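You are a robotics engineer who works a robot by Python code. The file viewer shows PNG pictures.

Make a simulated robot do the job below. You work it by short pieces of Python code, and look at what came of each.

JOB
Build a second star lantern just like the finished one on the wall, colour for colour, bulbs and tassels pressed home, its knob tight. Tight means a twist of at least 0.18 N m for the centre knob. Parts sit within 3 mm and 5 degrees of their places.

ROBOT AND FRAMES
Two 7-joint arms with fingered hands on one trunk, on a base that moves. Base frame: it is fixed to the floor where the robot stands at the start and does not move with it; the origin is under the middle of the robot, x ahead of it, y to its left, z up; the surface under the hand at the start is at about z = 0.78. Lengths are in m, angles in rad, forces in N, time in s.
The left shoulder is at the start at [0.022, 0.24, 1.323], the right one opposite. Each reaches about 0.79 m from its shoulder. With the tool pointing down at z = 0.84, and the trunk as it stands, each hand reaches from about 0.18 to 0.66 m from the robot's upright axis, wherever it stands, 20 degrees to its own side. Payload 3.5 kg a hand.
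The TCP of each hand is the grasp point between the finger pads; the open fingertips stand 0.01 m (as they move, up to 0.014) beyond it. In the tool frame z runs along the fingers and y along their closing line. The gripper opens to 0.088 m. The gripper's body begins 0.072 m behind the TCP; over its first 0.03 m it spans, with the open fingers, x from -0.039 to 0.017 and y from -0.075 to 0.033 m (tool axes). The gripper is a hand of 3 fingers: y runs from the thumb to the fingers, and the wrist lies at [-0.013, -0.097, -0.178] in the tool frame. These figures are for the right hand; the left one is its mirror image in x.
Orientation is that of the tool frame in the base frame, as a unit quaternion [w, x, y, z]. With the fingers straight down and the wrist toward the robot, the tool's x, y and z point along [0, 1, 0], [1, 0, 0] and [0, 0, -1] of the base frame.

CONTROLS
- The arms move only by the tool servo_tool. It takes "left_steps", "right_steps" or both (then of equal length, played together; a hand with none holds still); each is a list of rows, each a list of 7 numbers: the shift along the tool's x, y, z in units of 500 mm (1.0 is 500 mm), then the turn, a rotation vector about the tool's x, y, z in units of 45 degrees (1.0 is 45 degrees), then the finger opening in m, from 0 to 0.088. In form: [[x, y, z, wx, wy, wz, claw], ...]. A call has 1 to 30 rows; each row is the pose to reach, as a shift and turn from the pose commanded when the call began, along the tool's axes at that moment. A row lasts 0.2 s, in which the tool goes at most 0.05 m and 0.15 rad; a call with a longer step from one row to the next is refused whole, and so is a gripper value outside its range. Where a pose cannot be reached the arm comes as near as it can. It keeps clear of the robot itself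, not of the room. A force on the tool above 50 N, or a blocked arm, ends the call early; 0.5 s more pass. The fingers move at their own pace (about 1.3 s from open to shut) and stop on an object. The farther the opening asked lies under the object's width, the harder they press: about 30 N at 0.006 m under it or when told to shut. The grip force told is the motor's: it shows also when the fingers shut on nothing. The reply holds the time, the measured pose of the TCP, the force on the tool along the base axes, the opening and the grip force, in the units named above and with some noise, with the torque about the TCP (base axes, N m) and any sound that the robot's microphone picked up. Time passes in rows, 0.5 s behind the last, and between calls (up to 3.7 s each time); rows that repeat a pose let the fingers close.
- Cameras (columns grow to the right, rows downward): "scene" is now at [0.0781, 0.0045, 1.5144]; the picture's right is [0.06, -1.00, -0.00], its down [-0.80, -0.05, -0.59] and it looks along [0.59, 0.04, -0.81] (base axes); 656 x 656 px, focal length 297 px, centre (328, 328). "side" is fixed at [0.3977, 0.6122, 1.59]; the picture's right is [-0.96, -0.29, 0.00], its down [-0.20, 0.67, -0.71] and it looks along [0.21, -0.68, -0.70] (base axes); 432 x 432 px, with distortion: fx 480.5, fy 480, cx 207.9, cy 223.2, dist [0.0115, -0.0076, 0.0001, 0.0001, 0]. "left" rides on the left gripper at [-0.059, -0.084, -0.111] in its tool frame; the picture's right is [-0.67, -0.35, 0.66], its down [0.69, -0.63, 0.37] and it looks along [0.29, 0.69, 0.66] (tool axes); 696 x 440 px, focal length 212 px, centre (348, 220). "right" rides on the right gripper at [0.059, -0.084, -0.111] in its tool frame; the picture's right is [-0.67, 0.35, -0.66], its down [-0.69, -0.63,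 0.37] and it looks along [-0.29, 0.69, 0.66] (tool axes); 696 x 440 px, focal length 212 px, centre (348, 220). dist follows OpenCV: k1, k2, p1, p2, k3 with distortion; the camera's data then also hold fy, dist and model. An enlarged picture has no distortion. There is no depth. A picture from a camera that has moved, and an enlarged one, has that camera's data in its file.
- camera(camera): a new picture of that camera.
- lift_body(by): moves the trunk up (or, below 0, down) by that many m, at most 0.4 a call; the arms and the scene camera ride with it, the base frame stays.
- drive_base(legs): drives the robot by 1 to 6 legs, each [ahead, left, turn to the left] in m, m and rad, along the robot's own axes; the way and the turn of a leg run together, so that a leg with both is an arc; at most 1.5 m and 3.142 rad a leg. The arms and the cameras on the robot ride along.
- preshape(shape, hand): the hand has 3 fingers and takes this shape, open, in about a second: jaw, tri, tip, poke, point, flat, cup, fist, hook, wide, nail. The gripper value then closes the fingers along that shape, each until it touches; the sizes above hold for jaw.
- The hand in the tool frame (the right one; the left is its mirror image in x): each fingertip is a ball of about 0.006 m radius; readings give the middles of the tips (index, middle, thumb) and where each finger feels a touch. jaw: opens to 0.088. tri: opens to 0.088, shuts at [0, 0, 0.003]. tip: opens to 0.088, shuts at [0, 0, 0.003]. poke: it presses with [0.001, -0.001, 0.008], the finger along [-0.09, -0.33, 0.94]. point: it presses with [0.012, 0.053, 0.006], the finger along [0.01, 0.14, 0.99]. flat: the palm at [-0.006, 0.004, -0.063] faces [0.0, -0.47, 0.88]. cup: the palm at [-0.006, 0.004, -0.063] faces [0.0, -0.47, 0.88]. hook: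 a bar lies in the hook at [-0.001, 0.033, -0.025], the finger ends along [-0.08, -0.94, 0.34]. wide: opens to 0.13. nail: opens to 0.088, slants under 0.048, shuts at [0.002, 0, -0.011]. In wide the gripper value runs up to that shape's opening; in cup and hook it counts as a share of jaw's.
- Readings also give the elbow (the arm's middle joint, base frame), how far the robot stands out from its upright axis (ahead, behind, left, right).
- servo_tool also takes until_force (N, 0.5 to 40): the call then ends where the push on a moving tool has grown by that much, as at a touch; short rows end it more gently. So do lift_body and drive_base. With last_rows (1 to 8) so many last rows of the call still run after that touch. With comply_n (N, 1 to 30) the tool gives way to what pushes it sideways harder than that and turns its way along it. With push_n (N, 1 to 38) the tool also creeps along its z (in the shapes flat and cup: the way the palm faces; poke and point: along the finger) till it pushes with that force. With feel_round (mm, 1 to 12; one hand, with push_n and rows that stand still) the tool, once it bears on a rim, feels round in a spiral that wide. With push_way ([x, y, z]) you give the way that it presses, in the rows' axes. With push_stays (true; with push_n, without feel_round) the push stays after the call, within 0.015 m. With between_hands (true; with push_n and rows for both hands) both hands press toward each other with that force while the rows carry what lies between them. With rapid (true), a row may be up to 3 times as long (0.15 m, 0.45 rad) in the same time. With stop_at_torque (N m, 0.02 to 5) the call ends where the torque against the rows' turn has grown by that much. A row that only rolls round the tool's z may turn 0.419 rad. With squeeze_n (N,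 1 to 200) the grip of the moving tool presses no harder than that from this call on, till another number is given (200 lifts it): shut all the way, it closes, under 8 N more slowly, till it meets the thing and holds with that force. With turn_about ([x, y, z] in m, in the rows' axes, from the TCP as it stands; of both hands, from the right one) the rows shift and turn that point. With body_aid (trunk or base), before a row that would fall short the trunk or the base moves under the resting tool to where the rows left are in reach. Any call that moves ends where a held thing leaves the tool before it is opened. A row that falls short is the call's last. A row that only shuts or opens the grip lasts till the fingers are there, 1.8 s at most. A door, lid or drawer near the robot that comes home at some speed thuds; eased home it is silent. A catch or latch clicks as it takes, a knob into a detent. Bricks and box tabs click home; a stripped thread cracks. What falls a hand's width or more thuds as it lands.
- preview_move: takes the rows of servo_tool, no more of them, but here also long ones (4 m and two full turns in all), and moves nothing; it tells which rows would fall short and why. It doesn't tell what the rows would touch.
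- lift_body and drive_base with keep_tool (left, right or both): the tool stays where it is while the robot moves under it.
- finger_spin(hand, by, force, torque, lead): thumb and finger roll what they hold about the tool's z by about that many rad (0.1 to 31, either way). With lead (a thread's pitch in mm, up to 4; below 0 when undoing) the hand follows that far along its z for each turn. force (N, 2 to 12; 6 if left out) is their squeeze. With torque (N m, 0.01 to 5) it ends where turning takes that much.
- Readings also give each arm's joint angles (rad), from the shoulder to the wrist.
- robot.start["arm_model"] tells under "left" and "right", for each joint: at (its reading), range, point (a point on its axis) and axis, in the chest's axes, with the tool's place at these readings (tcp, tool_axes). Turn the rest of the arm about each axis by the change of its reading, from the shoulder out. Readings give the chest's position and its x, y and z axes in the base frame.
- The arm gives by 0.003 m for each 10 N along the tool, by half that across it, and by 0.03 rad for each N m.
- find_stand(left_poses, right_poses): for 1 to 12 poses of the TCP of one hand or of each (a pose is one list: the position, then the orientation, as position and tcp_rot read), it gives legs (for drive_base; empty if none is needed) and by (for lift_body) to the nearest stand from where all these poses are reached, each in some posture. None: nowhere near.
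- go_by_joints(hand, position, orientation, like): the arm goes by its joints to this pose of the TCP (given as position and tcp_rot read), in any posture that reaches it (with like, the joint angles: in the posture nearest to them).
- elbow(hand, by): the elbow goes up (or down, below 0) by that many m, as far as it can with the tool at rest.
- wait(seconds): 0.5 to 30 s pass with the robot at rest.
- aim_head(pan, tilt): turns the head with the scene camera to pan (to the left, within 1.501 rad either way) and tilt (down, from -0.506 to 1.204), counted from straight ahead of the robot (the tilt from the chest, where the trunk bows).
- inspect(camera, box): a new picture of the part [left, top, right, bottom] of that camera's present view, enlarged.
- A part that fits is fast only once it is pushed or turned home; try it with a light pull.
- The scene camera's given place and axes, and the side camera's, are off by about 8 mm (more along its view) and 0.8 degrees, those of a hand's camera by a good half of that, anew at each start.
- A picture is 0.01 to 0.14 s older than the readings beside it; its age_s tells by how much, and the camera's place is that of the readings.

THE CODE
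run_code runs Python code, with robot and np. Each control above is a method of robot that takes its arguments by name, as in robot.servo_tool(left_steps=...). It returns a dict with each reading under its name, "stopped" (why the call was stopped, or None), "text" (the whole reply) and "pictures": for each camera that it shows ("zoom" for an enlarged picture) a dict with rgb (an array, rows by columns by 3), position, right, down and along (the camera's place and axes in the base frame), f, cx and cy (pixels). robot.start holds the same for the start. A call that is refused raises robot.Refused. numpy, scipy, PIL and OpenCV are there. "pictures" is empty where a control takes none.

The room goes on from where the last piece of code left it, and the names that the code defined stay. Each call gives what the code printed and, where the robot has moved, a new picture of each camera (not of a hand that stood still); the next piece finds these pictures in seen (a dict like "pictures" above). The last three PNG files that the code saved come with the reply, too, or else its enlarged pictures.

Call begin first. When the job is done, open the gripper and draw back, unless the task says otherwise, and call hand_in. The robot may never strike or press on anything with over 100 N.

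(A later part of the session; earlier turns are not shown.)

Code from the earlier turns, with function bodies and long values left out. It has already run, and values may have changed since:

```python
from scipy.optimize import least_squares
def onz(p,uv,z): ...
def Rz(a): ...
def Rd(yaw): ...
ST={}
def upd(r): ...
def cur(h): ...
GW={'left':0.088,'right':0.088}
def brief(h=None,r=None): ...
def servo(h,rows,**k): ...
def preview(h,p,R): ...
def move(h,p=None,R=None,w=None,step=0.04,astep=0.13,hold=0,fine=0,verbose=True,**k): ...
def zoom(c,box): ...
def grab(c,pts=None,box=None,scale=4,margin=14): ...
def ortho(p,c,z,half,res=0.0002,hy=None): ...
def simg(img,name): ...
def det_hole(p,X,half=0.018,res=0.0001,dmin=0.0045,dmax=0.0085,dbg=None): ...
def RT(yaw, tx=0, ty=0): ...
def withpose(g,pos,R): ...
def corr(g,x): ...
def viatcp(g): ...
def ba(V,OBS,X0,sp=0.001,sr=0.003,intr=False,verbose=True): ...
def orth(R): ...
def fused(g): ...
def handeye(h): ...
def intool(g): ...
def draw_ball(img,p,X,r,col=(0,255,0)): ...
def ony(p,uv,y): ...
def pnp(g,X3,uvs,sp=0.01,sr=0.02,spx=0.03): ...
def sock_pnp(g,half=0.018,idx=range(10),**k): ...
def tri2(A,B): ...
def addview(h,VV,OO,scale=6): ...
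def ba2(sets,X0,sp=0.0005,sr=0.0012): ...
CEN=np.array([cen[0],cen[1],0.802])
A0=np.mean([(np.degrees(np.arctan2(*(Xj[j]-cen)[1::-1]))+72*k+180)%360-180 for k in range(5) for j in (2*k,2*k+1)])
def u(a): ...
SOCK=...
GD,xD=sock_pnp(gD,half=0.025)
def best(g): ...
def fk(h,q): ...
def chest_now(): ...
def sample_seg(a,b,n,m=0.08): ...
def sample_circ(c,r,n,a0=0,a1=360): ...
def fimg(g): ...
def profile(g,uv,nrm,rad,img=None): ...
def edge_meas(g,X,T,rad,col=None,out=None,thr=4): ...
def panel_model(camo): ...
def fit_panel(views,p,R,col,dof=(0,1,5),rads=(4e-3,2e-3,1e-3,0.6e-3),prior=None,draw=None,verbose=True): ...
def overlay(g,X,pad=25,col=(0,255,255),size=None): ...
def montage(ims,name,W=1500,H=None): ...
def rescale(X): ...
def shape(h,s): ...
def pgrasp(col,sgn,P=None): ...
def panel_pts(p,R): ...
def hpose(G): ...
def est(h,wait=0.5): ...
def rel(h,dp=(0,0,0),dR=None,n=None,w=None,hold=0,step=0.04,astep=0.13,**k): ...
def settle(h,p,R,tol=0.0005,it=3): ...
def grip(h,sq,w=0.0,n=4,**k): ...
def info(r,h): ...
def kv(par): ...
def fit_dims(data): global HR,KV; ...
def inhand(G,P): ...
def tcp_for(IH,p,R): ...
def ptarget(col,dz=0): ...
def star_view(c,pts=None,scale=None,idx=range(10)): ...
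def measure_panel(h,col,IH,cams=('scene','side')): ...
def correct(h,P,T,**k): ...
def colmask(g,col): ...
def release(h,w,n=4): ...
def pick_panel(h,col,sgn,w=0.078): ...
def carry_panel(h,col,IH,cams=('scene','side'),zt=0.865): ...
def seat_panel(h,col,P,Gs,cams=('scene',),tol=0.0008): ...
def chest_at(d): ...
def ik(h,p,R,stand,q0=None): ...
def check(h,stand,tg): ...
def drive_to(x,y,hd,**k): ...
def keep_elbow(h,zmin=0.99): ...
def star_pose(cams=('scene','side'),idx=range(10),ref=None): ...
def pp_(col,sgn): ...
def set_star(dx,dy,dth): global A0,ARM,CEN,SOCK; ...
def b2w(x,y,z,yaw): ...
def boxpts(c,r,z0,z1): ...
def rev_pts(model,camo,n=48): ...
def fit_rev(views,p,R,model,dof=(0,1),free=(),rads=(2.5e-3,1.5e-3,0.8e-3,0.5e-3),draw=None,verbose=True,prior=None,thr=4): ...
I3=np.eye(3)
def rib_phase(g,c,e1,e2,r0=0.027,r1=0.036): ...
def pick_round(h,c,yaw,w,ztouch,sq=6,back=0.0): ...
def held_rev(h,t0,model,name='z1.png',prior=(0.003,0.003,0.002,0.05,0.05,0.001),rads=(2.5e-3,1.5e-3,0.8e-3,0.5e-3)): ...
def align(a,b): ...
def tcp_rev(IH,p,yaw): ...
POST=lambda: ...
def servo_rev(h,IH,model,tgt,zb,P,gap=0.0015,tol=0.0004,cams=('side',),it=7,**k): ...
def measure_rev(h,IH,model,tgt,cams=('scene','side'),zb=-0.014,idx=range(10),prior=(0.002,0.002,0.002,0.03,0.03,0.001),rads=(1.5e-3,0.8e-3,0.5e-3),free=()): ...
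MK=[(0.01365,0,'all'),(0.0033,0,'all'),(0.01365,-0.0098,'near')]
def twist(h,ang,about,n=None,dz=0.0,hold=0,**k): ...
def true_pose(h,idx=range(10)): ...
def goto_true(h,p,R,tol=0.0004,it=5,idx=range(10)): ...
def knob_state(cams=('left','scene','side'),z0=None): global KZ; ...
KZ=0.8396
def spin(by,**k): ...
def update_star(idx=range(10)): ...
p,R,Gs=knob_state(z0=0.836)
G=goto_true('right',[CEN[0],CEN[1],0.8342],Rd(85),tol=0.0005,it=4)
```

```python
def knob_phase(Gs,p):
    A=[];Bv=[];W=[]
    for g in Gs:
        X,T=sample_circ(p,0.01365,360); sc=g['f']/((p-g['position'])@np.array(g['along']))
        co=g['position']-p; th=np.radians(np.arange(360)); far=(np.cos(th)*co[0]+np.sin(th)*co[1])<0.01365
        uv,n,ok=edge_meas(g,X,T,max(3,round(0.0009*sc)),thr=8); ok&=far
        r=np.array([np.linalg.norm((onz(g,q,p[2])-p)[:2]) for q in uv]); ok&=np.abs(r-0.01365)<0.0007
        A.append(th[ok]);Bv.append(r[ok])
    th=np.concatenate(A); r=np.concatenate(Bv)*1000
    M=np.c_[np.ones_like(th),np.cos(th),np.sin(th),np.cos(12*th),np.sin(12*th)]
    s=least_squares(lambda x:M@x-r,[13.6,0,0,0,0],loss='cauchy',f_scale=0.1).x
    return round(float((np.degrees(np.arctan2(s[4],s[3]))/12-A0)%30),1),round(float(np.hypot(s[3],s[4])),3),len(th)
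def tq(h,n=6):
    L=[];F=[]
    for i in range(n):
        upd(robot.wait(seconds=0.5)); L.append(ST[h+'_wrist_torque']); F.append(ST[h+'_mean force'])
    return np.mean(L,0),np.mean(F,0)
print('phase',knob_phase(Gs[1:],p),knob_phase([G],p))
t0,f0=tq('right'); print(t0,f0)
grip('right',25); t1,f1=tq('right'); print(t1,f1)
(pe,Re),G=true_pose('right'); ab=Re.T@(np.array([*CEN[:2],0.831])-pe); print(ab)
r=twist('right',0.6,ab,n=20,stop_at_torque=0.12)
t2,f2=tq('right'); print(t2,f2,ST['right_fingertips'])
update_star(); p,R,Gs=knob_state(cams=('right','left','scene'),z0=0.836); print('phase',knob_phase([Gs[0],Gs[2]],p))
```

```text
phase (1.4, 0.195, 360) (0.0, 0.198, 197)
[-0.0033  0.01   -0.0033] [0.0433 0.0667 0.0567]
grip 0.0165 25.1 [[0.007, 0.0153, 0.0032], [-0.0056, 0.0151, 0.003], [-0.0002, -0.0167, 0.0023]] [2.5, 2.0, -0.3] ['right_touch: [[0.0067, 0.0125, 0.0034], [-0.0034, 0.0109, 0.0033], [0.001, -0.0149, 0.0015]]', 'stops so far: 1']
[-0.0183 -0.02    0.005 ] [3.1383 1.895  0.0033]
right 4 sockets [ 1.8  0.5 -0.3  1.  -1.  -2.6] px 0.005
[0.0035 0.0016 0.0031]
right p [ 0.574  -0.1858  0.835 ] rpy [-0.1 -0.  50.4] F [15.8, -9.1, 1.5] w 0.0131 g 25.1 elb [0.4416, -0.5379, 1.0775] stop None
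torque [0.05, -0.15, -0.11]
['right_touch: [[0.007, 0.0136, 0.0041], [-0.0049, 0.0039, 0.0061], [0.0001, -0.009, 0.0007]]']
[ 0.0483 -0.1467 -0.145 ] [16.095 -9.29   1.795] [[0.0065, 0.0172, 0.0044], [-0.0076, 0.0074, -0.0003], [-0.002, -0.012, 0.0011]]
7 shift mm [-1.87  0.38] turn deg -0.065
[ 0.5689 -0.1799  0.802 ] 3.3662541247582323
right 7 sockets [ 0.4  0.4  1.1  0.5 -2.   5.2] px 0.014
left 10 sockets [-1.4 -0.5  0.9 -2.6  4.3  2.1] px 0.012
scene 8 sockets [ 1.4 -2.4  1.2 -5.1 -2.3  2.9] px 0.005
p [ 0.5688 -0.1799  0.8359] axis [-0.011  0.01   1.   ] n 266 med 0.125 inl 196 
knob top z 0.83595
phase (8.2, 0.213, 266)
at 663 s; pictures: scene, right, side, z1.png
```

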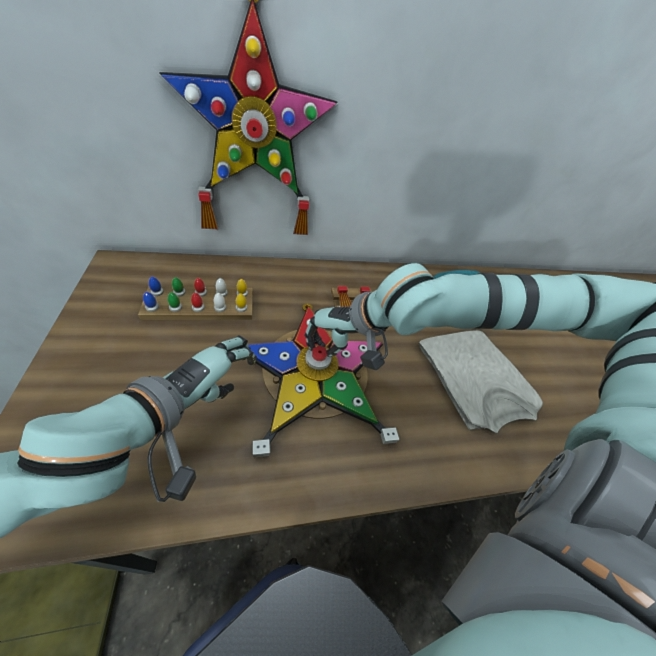

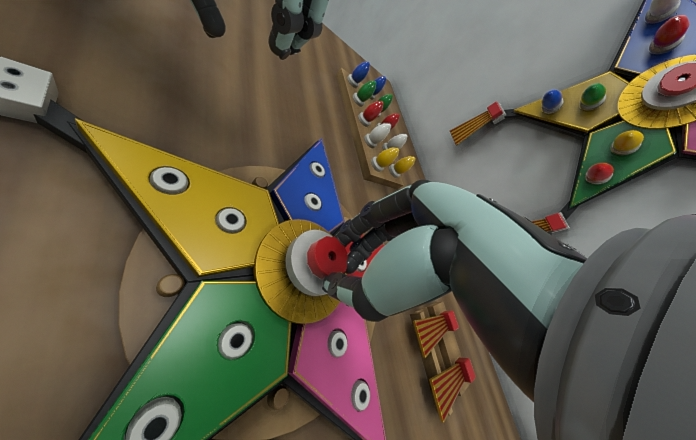

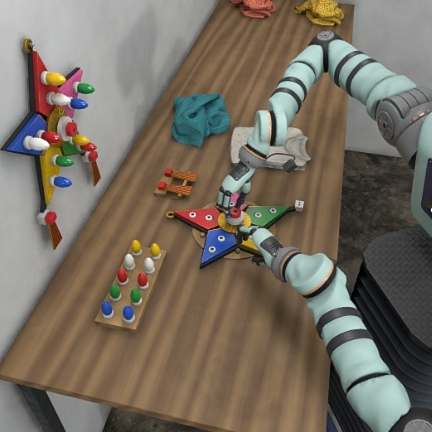

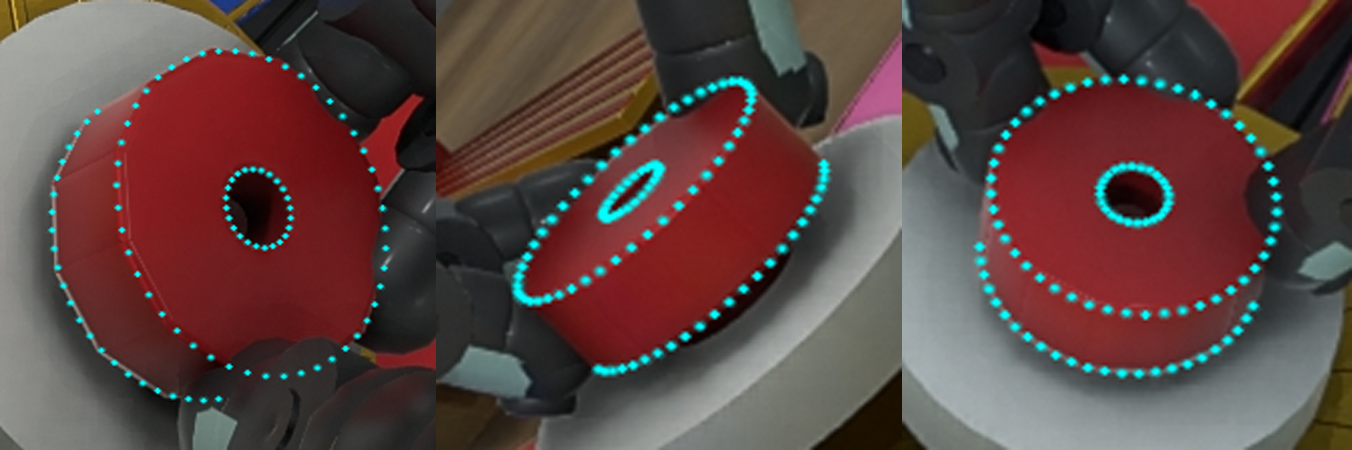

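```python
release('right',0.046,n=5); brief('right')
rel('right',[0,0,0.035],n=5); upd(robot.wait(seconds=0.5))
update_star(); p,R,Gs=knob_state(cams=('right','left','scene','side'),z0=0.836); print('phase',knob_phase([Gs[0],Gs[2],Gs[3]],p))
print(rib_phase(Gs[2],np.array([*CEN[:2],0.804])+[0.0006,0,0],u(A0),u(A0+90))[:2])
```

```text
open 0.0466 [-0.3, -0.3, 0.2]
right p [ 0.5741 -0.1868  0.8345] rpy [ 0.   0.  50.1] F [-0.3, -0.3, 0.2] w 0.0466 g 0.0 elb [0.4404, -0.5368, 1.0744] stop None
7 shift mm [-0.09  0.61] turn deg 0.08
[ 0.5688 -0.1793  0.802 ] 3.44655801278885
right 8 sockets [-0.3 -0.5  0.1  0.2  0.2 -0.6] px 0.01
left 10 sockets [ 0.   0.4  0.3  0.7 -1.5  0.4] px 0.01
scene 9 sockets [-0.5  0.2  0.1  0.3 -0.2  0.1] px 0.005
side 7 sockets [ 0.   0.   0.  -0.1  0.  -0. ] px 0.007
p [ 0.5687 -0.1793  0.8361] axis [-0.009 -0.005  1.   ] n 385 med 0.11 inl 301 
knob top z 0.83610
phase (20.7, 0.161, 560)
(24, 0.69)
at 668 s; pictures: scene, right, side, z1.png
```

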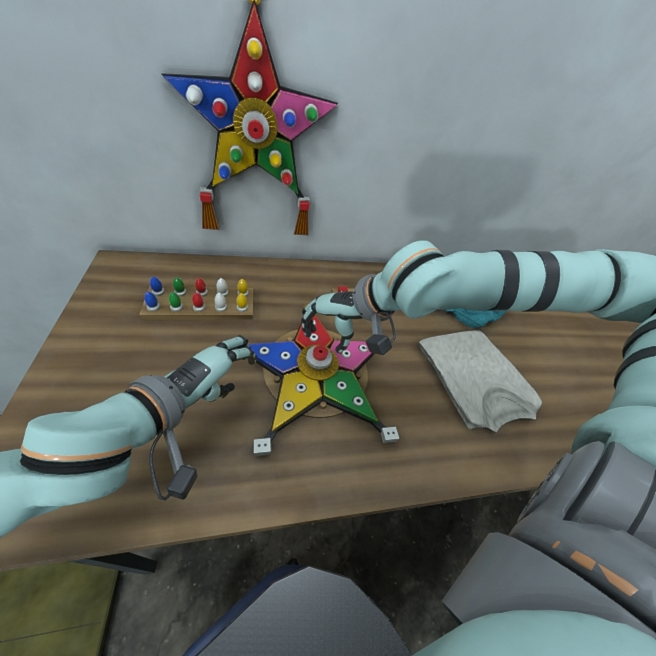

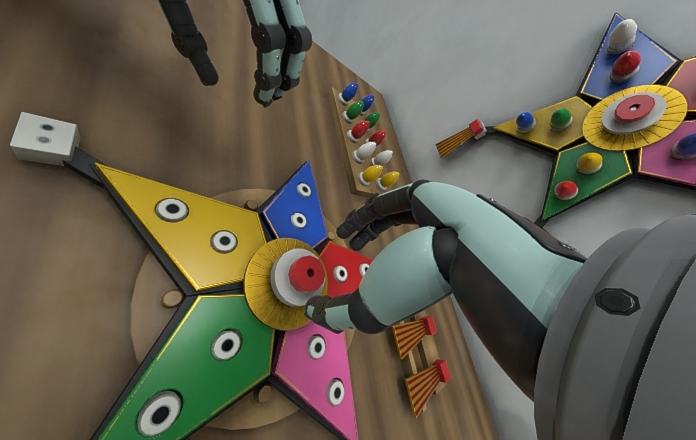

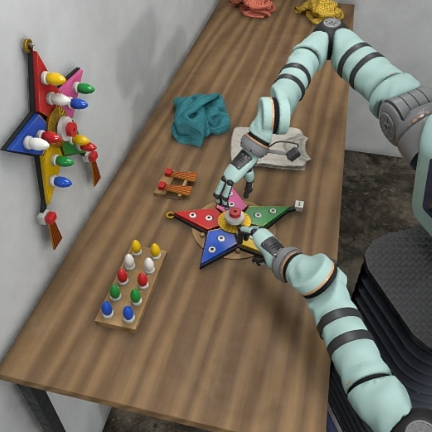

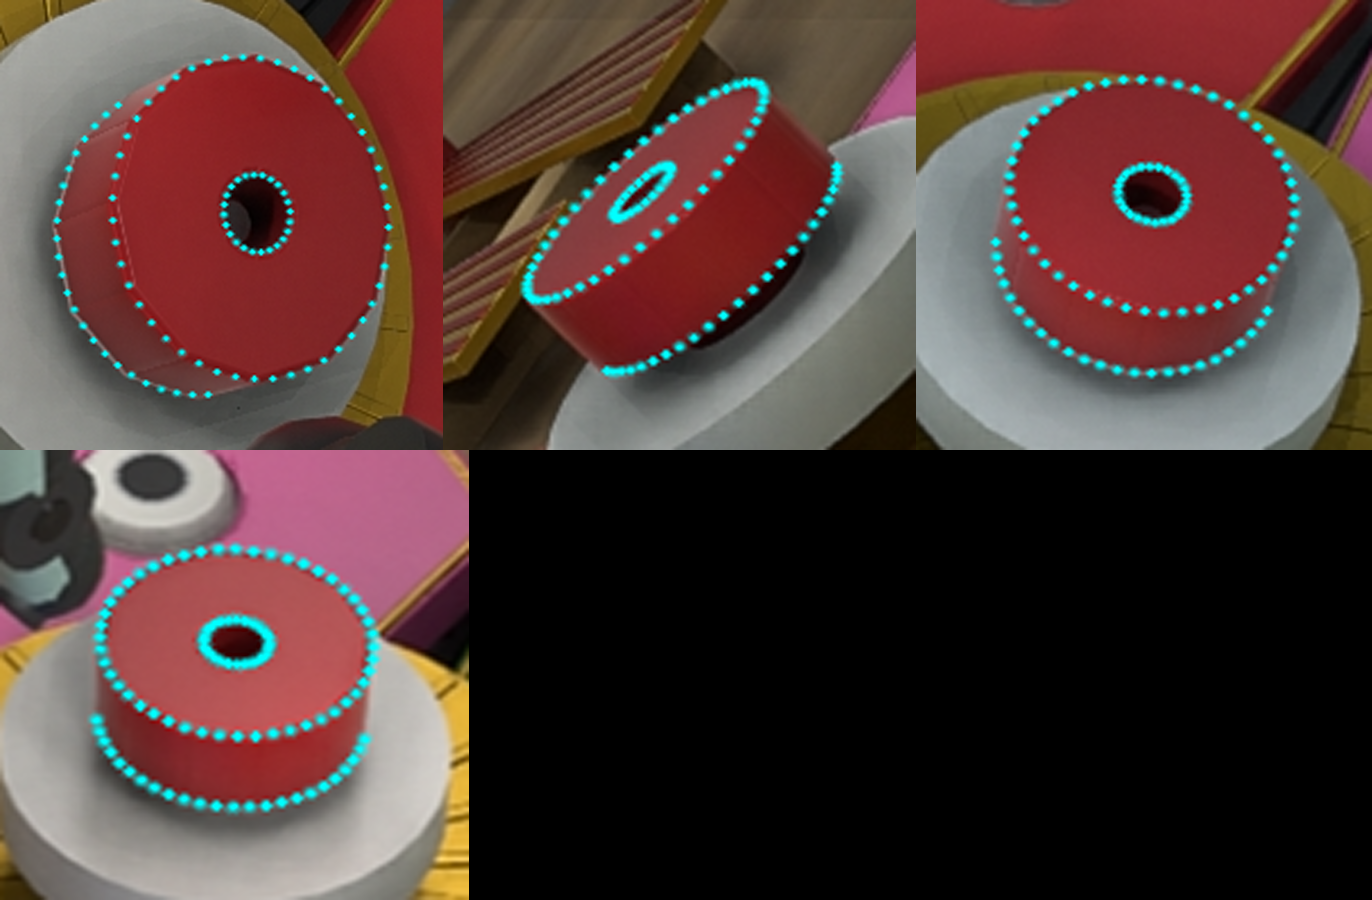

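```python
shape('right','tip'); yaw0=20.7+A0+15+60
move('right',[CEN[0],CEN[1],0.862],Rd(yaw0),w=0.04,hold=4,step=0.02)
G=goto_true('right',[CEN[0],CEN[1],0.8338],Rd(yaw0),tol=0.0005,it=5); print(ST['right_fingertips'],ST['right_joint angles'])
def knob_in_hand():
    g=grab('right',boxpts([*CEN[:2],0.836],0.015,0.822,0.836),scale=6,margin=10); G=best(g); pe,Re=hpose(G); D=[]
    p,R,_=fit_rev([G],[*CEN[:2],0.836],I3,MK,dof=(0,1),draw=D,rads=(4e-3,2e-3,1e-3,0.6e-3),verbose=False); D[0]=overlay(G,rev_pts(MK,G['position']-p)[0]+p,pad=120); 
    return Re.T@(p-pe),p-pe,knob_phase([G],p)[0],D[0]
def kstat(n=4):
    t,f=tq('right',n); ab,dw,ph,im=knob_in_hand(); ta=t[2]-(dw[0]*f[1]-dw[1]*f[0]); pe,Re=cur('right')
    print('yaw %.1f'%np.degrees(np.arctan2(Re[1,1],Re[0,1])),'tz %.3f axis %.3f'%(t[2],ta),'Ftool',(Re.T@f).round(1),'knob',(ab*1000).round(1),'phase',ph,'g',ST['right_grasp_force'],'tips',(np.array(ST['right_fingertips'])[[0,2]]*1000).round(1).tolist()); return ab,ta,Re.T@f,im
ims=[kstat()[3]]
grip('right',14); ab,ta,ft,im=kstat(); ims.append(im); montage(ims,'z1.png')
```

```text
move err 0.0011 0.011 right p [ 0.5689 -0.1794  0.8631] rpy [ 0.3 -0.4 99.5] F [0.7, 0.0, 0.5] w 0.0389 g 0.0 elb [0.4557, -0.5243, 1.0578] stop None
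right 5 sockets [ 0.1 -0.8 -0.2 -0.7 -1.5 -0.2] px 0.023
   off [  0.69   0.19 -29.84] 0.0097
right 5 sockets [-0.2 -0.4 -0.5  0.3  0.  -1.8] px 0.026
   off [-0.42  1.77  1.96] 0.0058
right 5 sockets [-1.1 -0.4 -0.1  0.1  0.4 -1.4] px 0.023
   off [-0.16  0.8  -0.05] 0.0058
right 5 sockets [ 0.5 -0.6 -0.4 -0.2  0.6 -0.7] px 0.024
   off [ 0.46  0.57 -0.25] 0.0059
right 5 sockets [-0.5 -0.7 -0.4  0.3  0.3 -1.1] px 0.024
   off [-0.04 -0.55 -0.44] 0.0054
[[-0.0001, 0.0252, 0.0031], [-0.0082, -0.0034, -0.0402], [0.0004, -0.0262, 0.0028]] [0.255, 1.492, -0.145, 2.072, 2.135, -1.138, -0.384]
yaw 98.9 tz -0.005 axis -0.005 Ftool [ 0.  -0.1 -0. ] knob [ 0.4 -0.8 -2. ] phase 20.0 g 0.0 tips [[-0.1, 25.2, 3.1], [0.4, -26.2, 2.8]]
grip 0.0264 6.9 [[0.0002, 0.0166, 0.0031], [-0.0072, -0.0026, -0.0492], [0.0001, -0.0185, 0.0019]] [1.4, -1.2, 0.3] ['right_touch: [[0.0012, 0.0138, 0.0032], -, [0.0011, -0.0153, 0.0018]]', 'stops so far: 1']
yaw 98.9 tz 0.007 axis 0.003 Ftool [-1.8 -1.8  0. ] knob [ 0.9 -1.6 -2.2] phase 21.3 g 13.8 tips [[0.7, 16.2, 3.2], [-1.5, -18.7, 2.1]]
at 683 s; pictures: scene, right, side, z1.png
```

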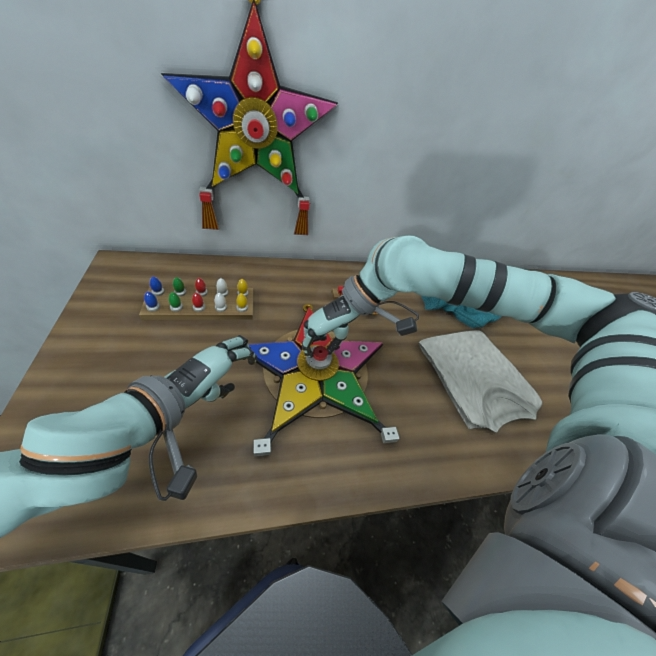

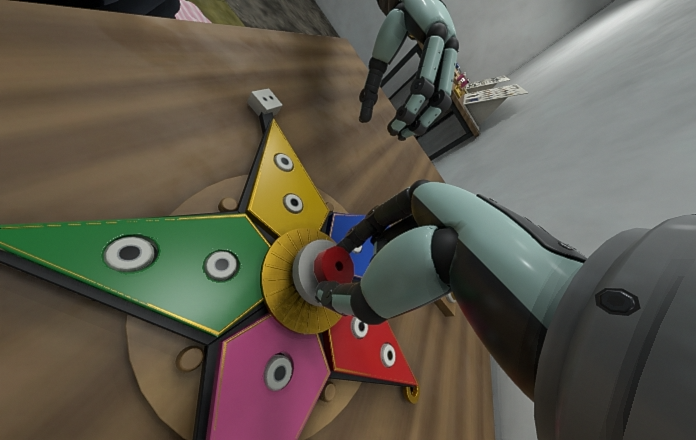

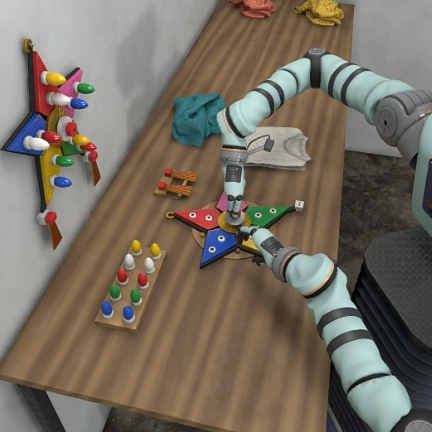

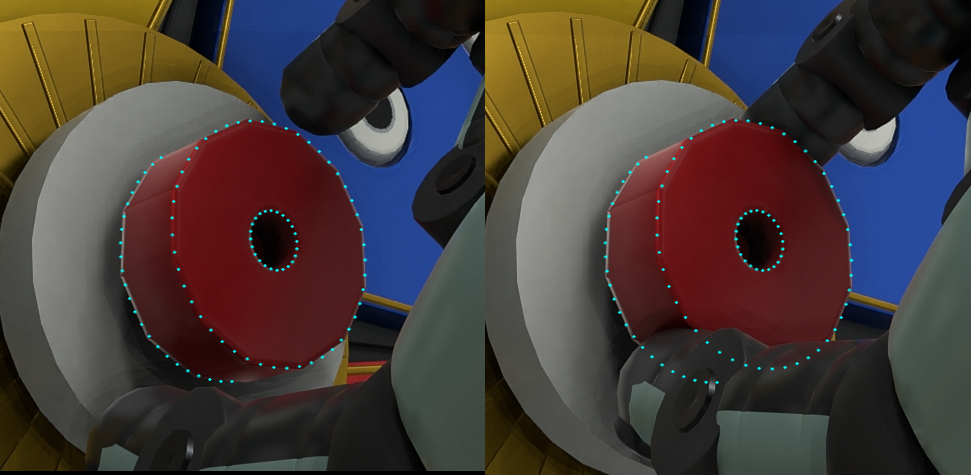

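```python
ims=[]
def tstep(ang,ab,ft,lim=0.27):
    n=max(2,int(np.ceil(ang/0.04))); sh=np.clip(ft[:2]*0.00012,-0.001,0.001)
    rows=[[float(sh[0]*i/n/0.5),float(sh[1]*i/n/0.5),0,0,0,ang*i/n/(np.pi/4),0.0] for i in range(1,n+1)]
    r=servo('right',rows,turn_about=[float(ab[0]),float(ab[1]),0.0],stop_at_torque=lim)
    ex=[l for l in r['text'].split('\n') if l.split(':')[0] not in ST or 'sound' in l or 'stopped' in l]
    if ex: print(ex)
    return kstat()
for i in range(5):
    ab,ta,ft,im=tstep(0.12,ab,ft,lim=max(0.05,0.26-ta)); ims.append(im)
    if ta>0.2 or np.linalg.norm(ft[:2])>8: break
montage(ims,'z1.png')
```

```text
yaw 92.1 tz 0.038 axis 0.029 Ftool [-2.4 -2.5 -2.1] knob [ 1.7 -1.6 -3. ] phase 15.9 g 14.4 tips [[0.5, 15.3, 3.5], [0.3, -18.6, 2.2]]
yaw 85.5 tz 0.050 axis 0.050 Ftool [ 0.6 -1.3 -0.1] knob [ 0.7 -1.6 -2.9] phase 15.0 g 14.0 tips [[-0.3, 15.8, 2.4], [0.7, -18.0, 2.6]]
yaw 78.4 tz 0.065 axis 0.065 Ftool [-1.4 -0.3  0.2] knob [-1.4 -0.5 -2.3] phase 12.9 g 14.3 tips [[-0.3, 15.8, 2.4], [-1.7, -17.1, 2.3]]
yaw 71.8 tz 0.052 axis 0.053 Ftool [ 0.4 -1.1 -0.1] knob [-0.6 -0.6 -2. ] phase 7.5 g 14.1 tips [[-0.3, 15.8, 2.4], [0.6, -18.3, 1.7]]
yaw 64.8 tz 0.045 axis 0.046 Ftool [ 0.9 -0.9  0.2] knob [-0.8 -0.5 -1.9] phase 1.7 g 13.8 tips [[-0.3, 15.8, 2.4], [-1.2, -17.2, 1.4]]
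at 698 s; pictures: scene, right, side, z1.png
```

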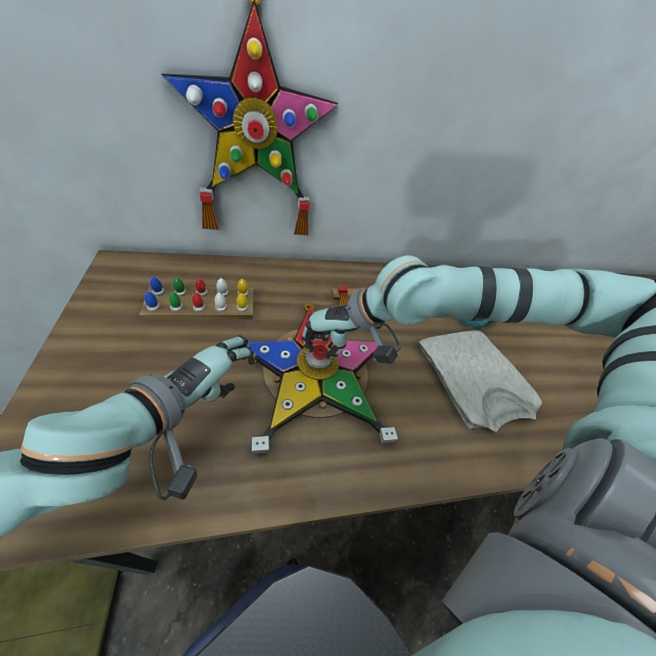

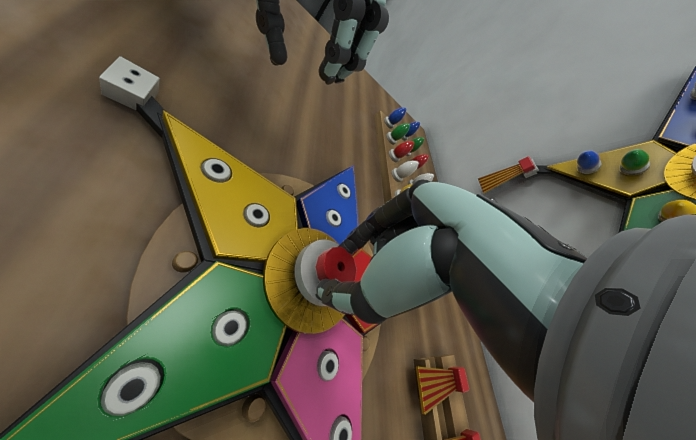

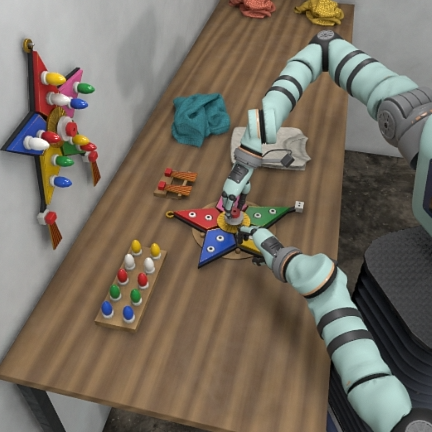

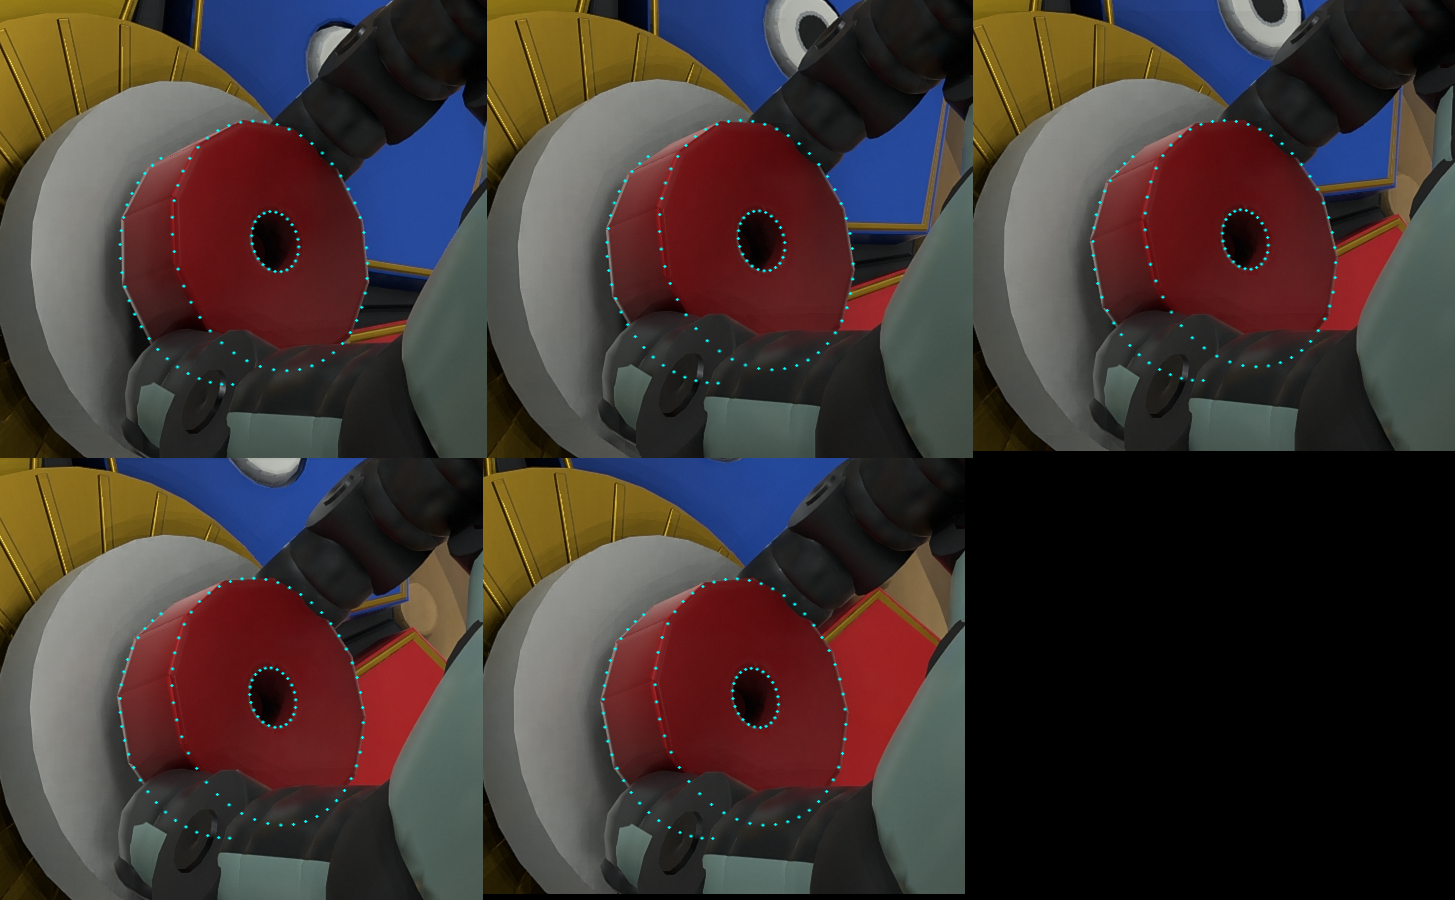

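```python
grip('right',24); ab,ta,ft,im=kstat(); ims=[im]
for i in range(6):
    if ta>0.2 or np.linalg.norm(ft[:2])>8 or abs(ab[0])>0.004: break
    ab,ta,ft,im=tstep(0.12,ab,ft,lim=max(0.05,0.26-ta)); ims.append(im)
montage(ims,'z1.png'); brief('right')
```

```text
grip 0.0187 24.0 [[0.0002, 0.0145, 0.0028], [-0.0072, -0.0026, -0.0492], [-0.0012, -0.0172, 0.0014]] [1.2, 0.3, 0.5] ['right_touch: [[0.0003, 0.0129, 0.0029], -, [-0.001, -0.0131, 0.0023]]', 'stops so far: 1']
yaw 64.8 tz 0.030 axis 0.029 Ftool [-0.9  0.7  0. ] knob [-0.7 -0.6 -2.6] phase 2.4 g 24.0 tips [[0.2, 14.5, 2.8], [-1.2, -17.2, 1.4]]
yaw 58.0 tz 0.077 axis 0.080 Ftool [ 0.1 -2.3 -0.6] knob [-0.9 -0.8 -2.3] phase 28.0 g 23.9 tips [[0.2, 14.5, 2.8], [-0.5, -17.9, 1.7]]
yaw 51.1 tz 0.073 axis 0.074 Ftool [ 1.5  0.4 -0. ] knob [ 0.  -1.1 -2.7] phase 20.8 g 24.4 tips [[0.2, 14.5, 2.8], [0.4, -17.3, 1.9]]
yaw 44.2 tz 0.095 axis 0.096 Ftool [ 0.5 -1.7 -0. ] knob [-0.6 -0.7 -1.9] phase 14.4 g 24.0 tips [[0.2, 14.5, 2.8], [0.4, -17.3, 1.9]]
yaw 37.3 tz 0.098 axis 0.099 Ftool [ 0.2 -1.7 -0. ] knob [-0.7 -0.9 -2.2] phase 8.7 g 24.2 tips [[0.2, 14.5, 2.8], [-0.9, -16.7, 1.4]]
yaw 30.7 tz 0.120 axis 0.122 Ftool [2.5 0.4 0.1] knob [ 0.1 -0.8 -2.6] phase 2.1 g 23.4 tips [[0.2, 14.5, 2.8], [-0.1, -17.2, 1.7]]
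yaw 23.7 tz 0.115 axis 0.117 Ftool [-0.1 -1.9 -0. ] knob [-1.  -0.6 -1.7] phase 27.5 g 23.7 tips [[0.2, 14.5, 2.8], [-0.5, -17.3, 1.2]]
right p [ 0.5701 -0.1791  0.8344] rpy [-0.1 -0.2 23.7] F [-2.0, -1.9, -0.8] w 0.0181 g 23.7 elb [0.4621, -0.5138, 1.034] stop None
at 719 s; pictures: scene, right, side, z1.png
```

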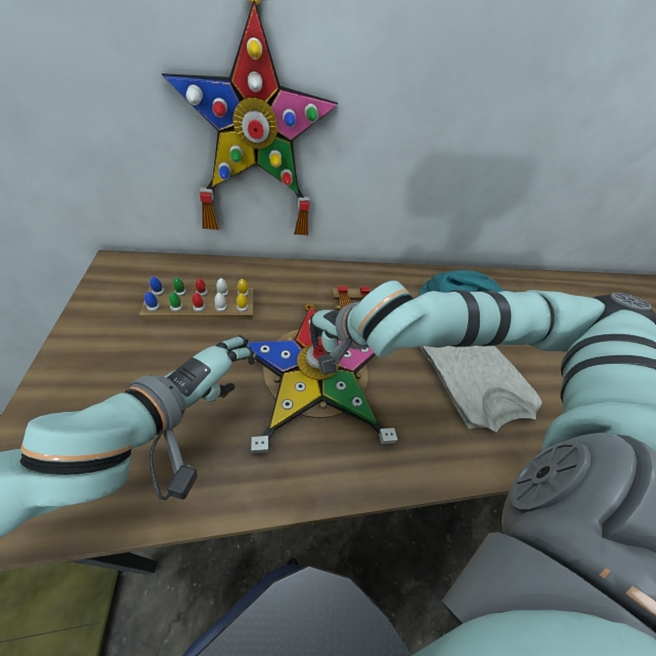

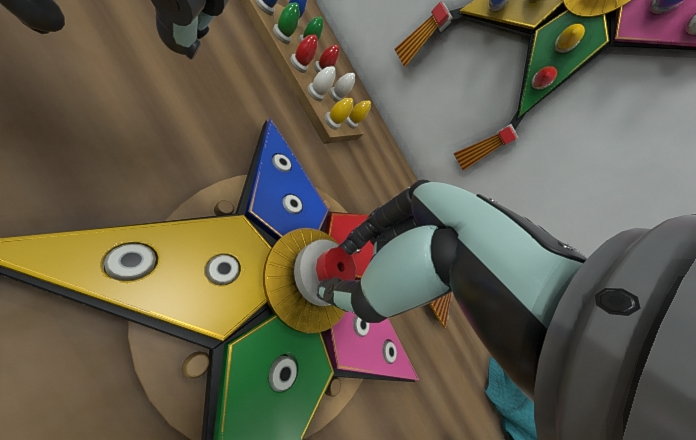

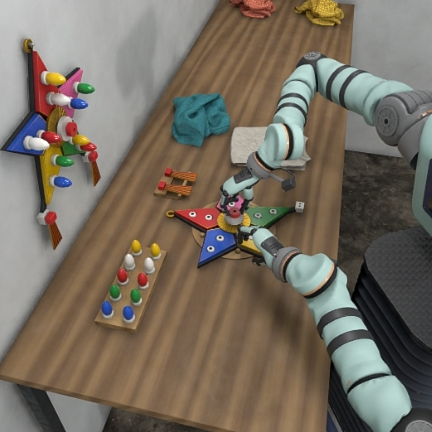

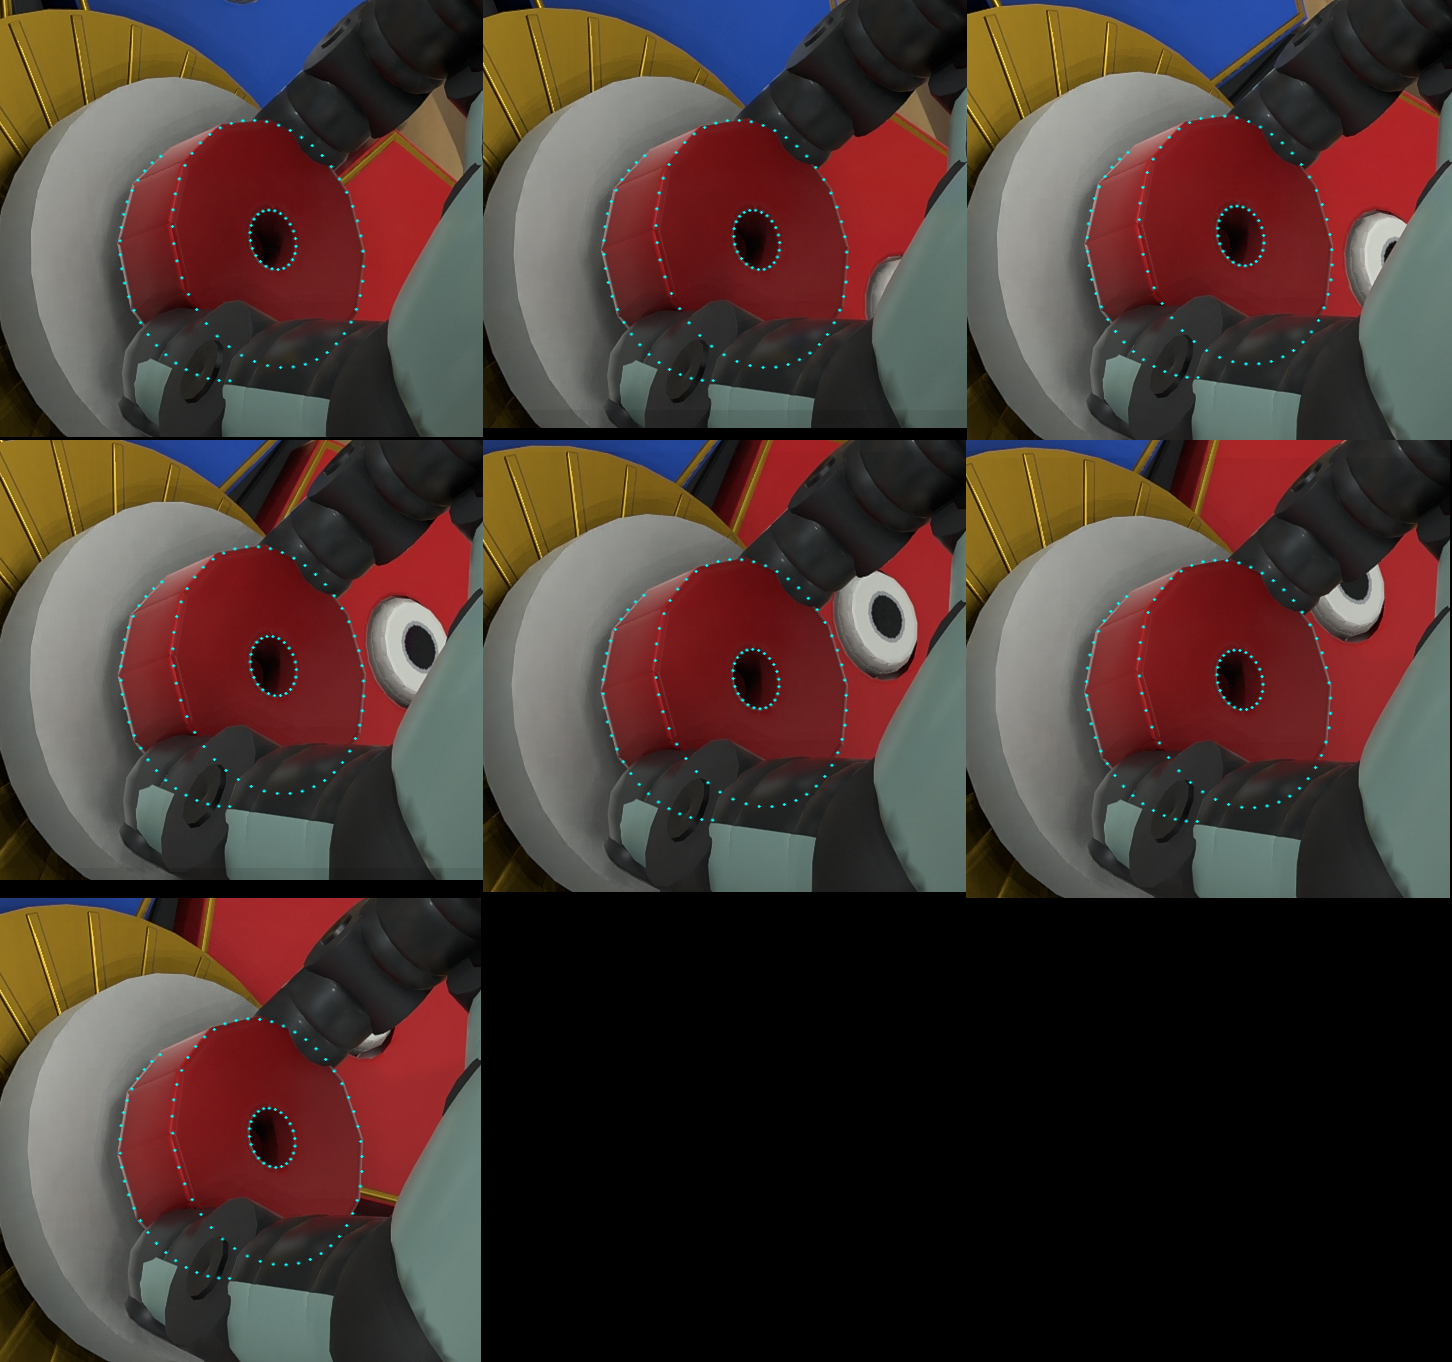

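```python
preview('right',cur('right')[0],Rd(-6))
grip('right',30); ab,ta,ft,im=kstat(); ims=[im]
for i in range(4):
    if ta>0.22 or np.linalg.norm(ft[:2])>8 or abs(ab[0])>0.004: break
    ab,ta,ft,im=tstep(0.12,ab,ft,lim=max(0.05,0.28-ta)); ims.append(im)
montage(ims[-3:],'z1.png'); brief('right'); print(ST['right_joint angles'])
```

```text
every row is in reach
right fingertips at the last pose, as now bent (base frame): [[0.585, -0.18, 0.83], [0.568, -0.185, 0.882], [0.553, -0.178, 0.831]]
grip 0.0172 30.1 [[0.0002, 0.0145, 0.0028], [-0.0072, -0.0026, -0.0492], [-0.0008, -0.0154, 0.0025]] [-2.2, -1.6, 0.0] ['right_touch: [[-0.0001, 0.0128, 0.0035], -, [-0.0005, -0.014, 0.0018]]', 'stops so far: 1']
yaw 23.7 tz 0.082 axis 0.084 Ftool [-0.9 -3.1  0.2] knob [-0.6 -0.2 -1.7] phase 26.2 g 29.7 tips [[0.2, 14.5, 2.8], [-0.8, -15.4, 2.5]]
yaw 16.8 tz 0.133 axis 0.132 Ftool [-0.6 -1.8  0.2] knob [ 0.  -0.5 -2.5] phase 21.6 g 30.3 tips [[0.9, 15.5, 3.1], [-0.9, -16.0, 1.7]]
yaw 10.0 tz 0.150 axis 0.150 Ftool [-0.1 -1.4 -0.3] knob [-0.  -0.3 -2.3] phase 13.0 g 29.9 tips [[0.9, 15.5, 3.1], [-0.9, -16.0, 1.7]]
yaw 2.8 tz 0.135 axis 0.134 Ftool [-2.5  1.9 -0. ] knob [-0.3 -0.2 -2.6] phase 3.2 g 29.5 tips [[-0.1, 15.9, 2.7], [1.0, -16.5, 1.7]]
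yaw -3.9 tz 0.143 axis 0.143 Ftool [ 0.5 -1.1 -0. ] knob [-0.6 -0.2 -2.4] phase 0.4 g 29.7 tips [[-0.1, 15.9, 2.7], [-0.6, -16.6, 1.8]]
right p [ 0.5692 -0.179   0.834 ] rpy [-0.2 -0.  -3.9] F [-1.2, 0.7, 0.0] w 0.0164 g 29.7 elb [0.4956, -0.468, 1.0068] stop None
[0.628, 1.337, -0.548, 2.471, 1.457, -2.215, 2.527]
at 734 s; pictures: scene, right, side, z1.png
```

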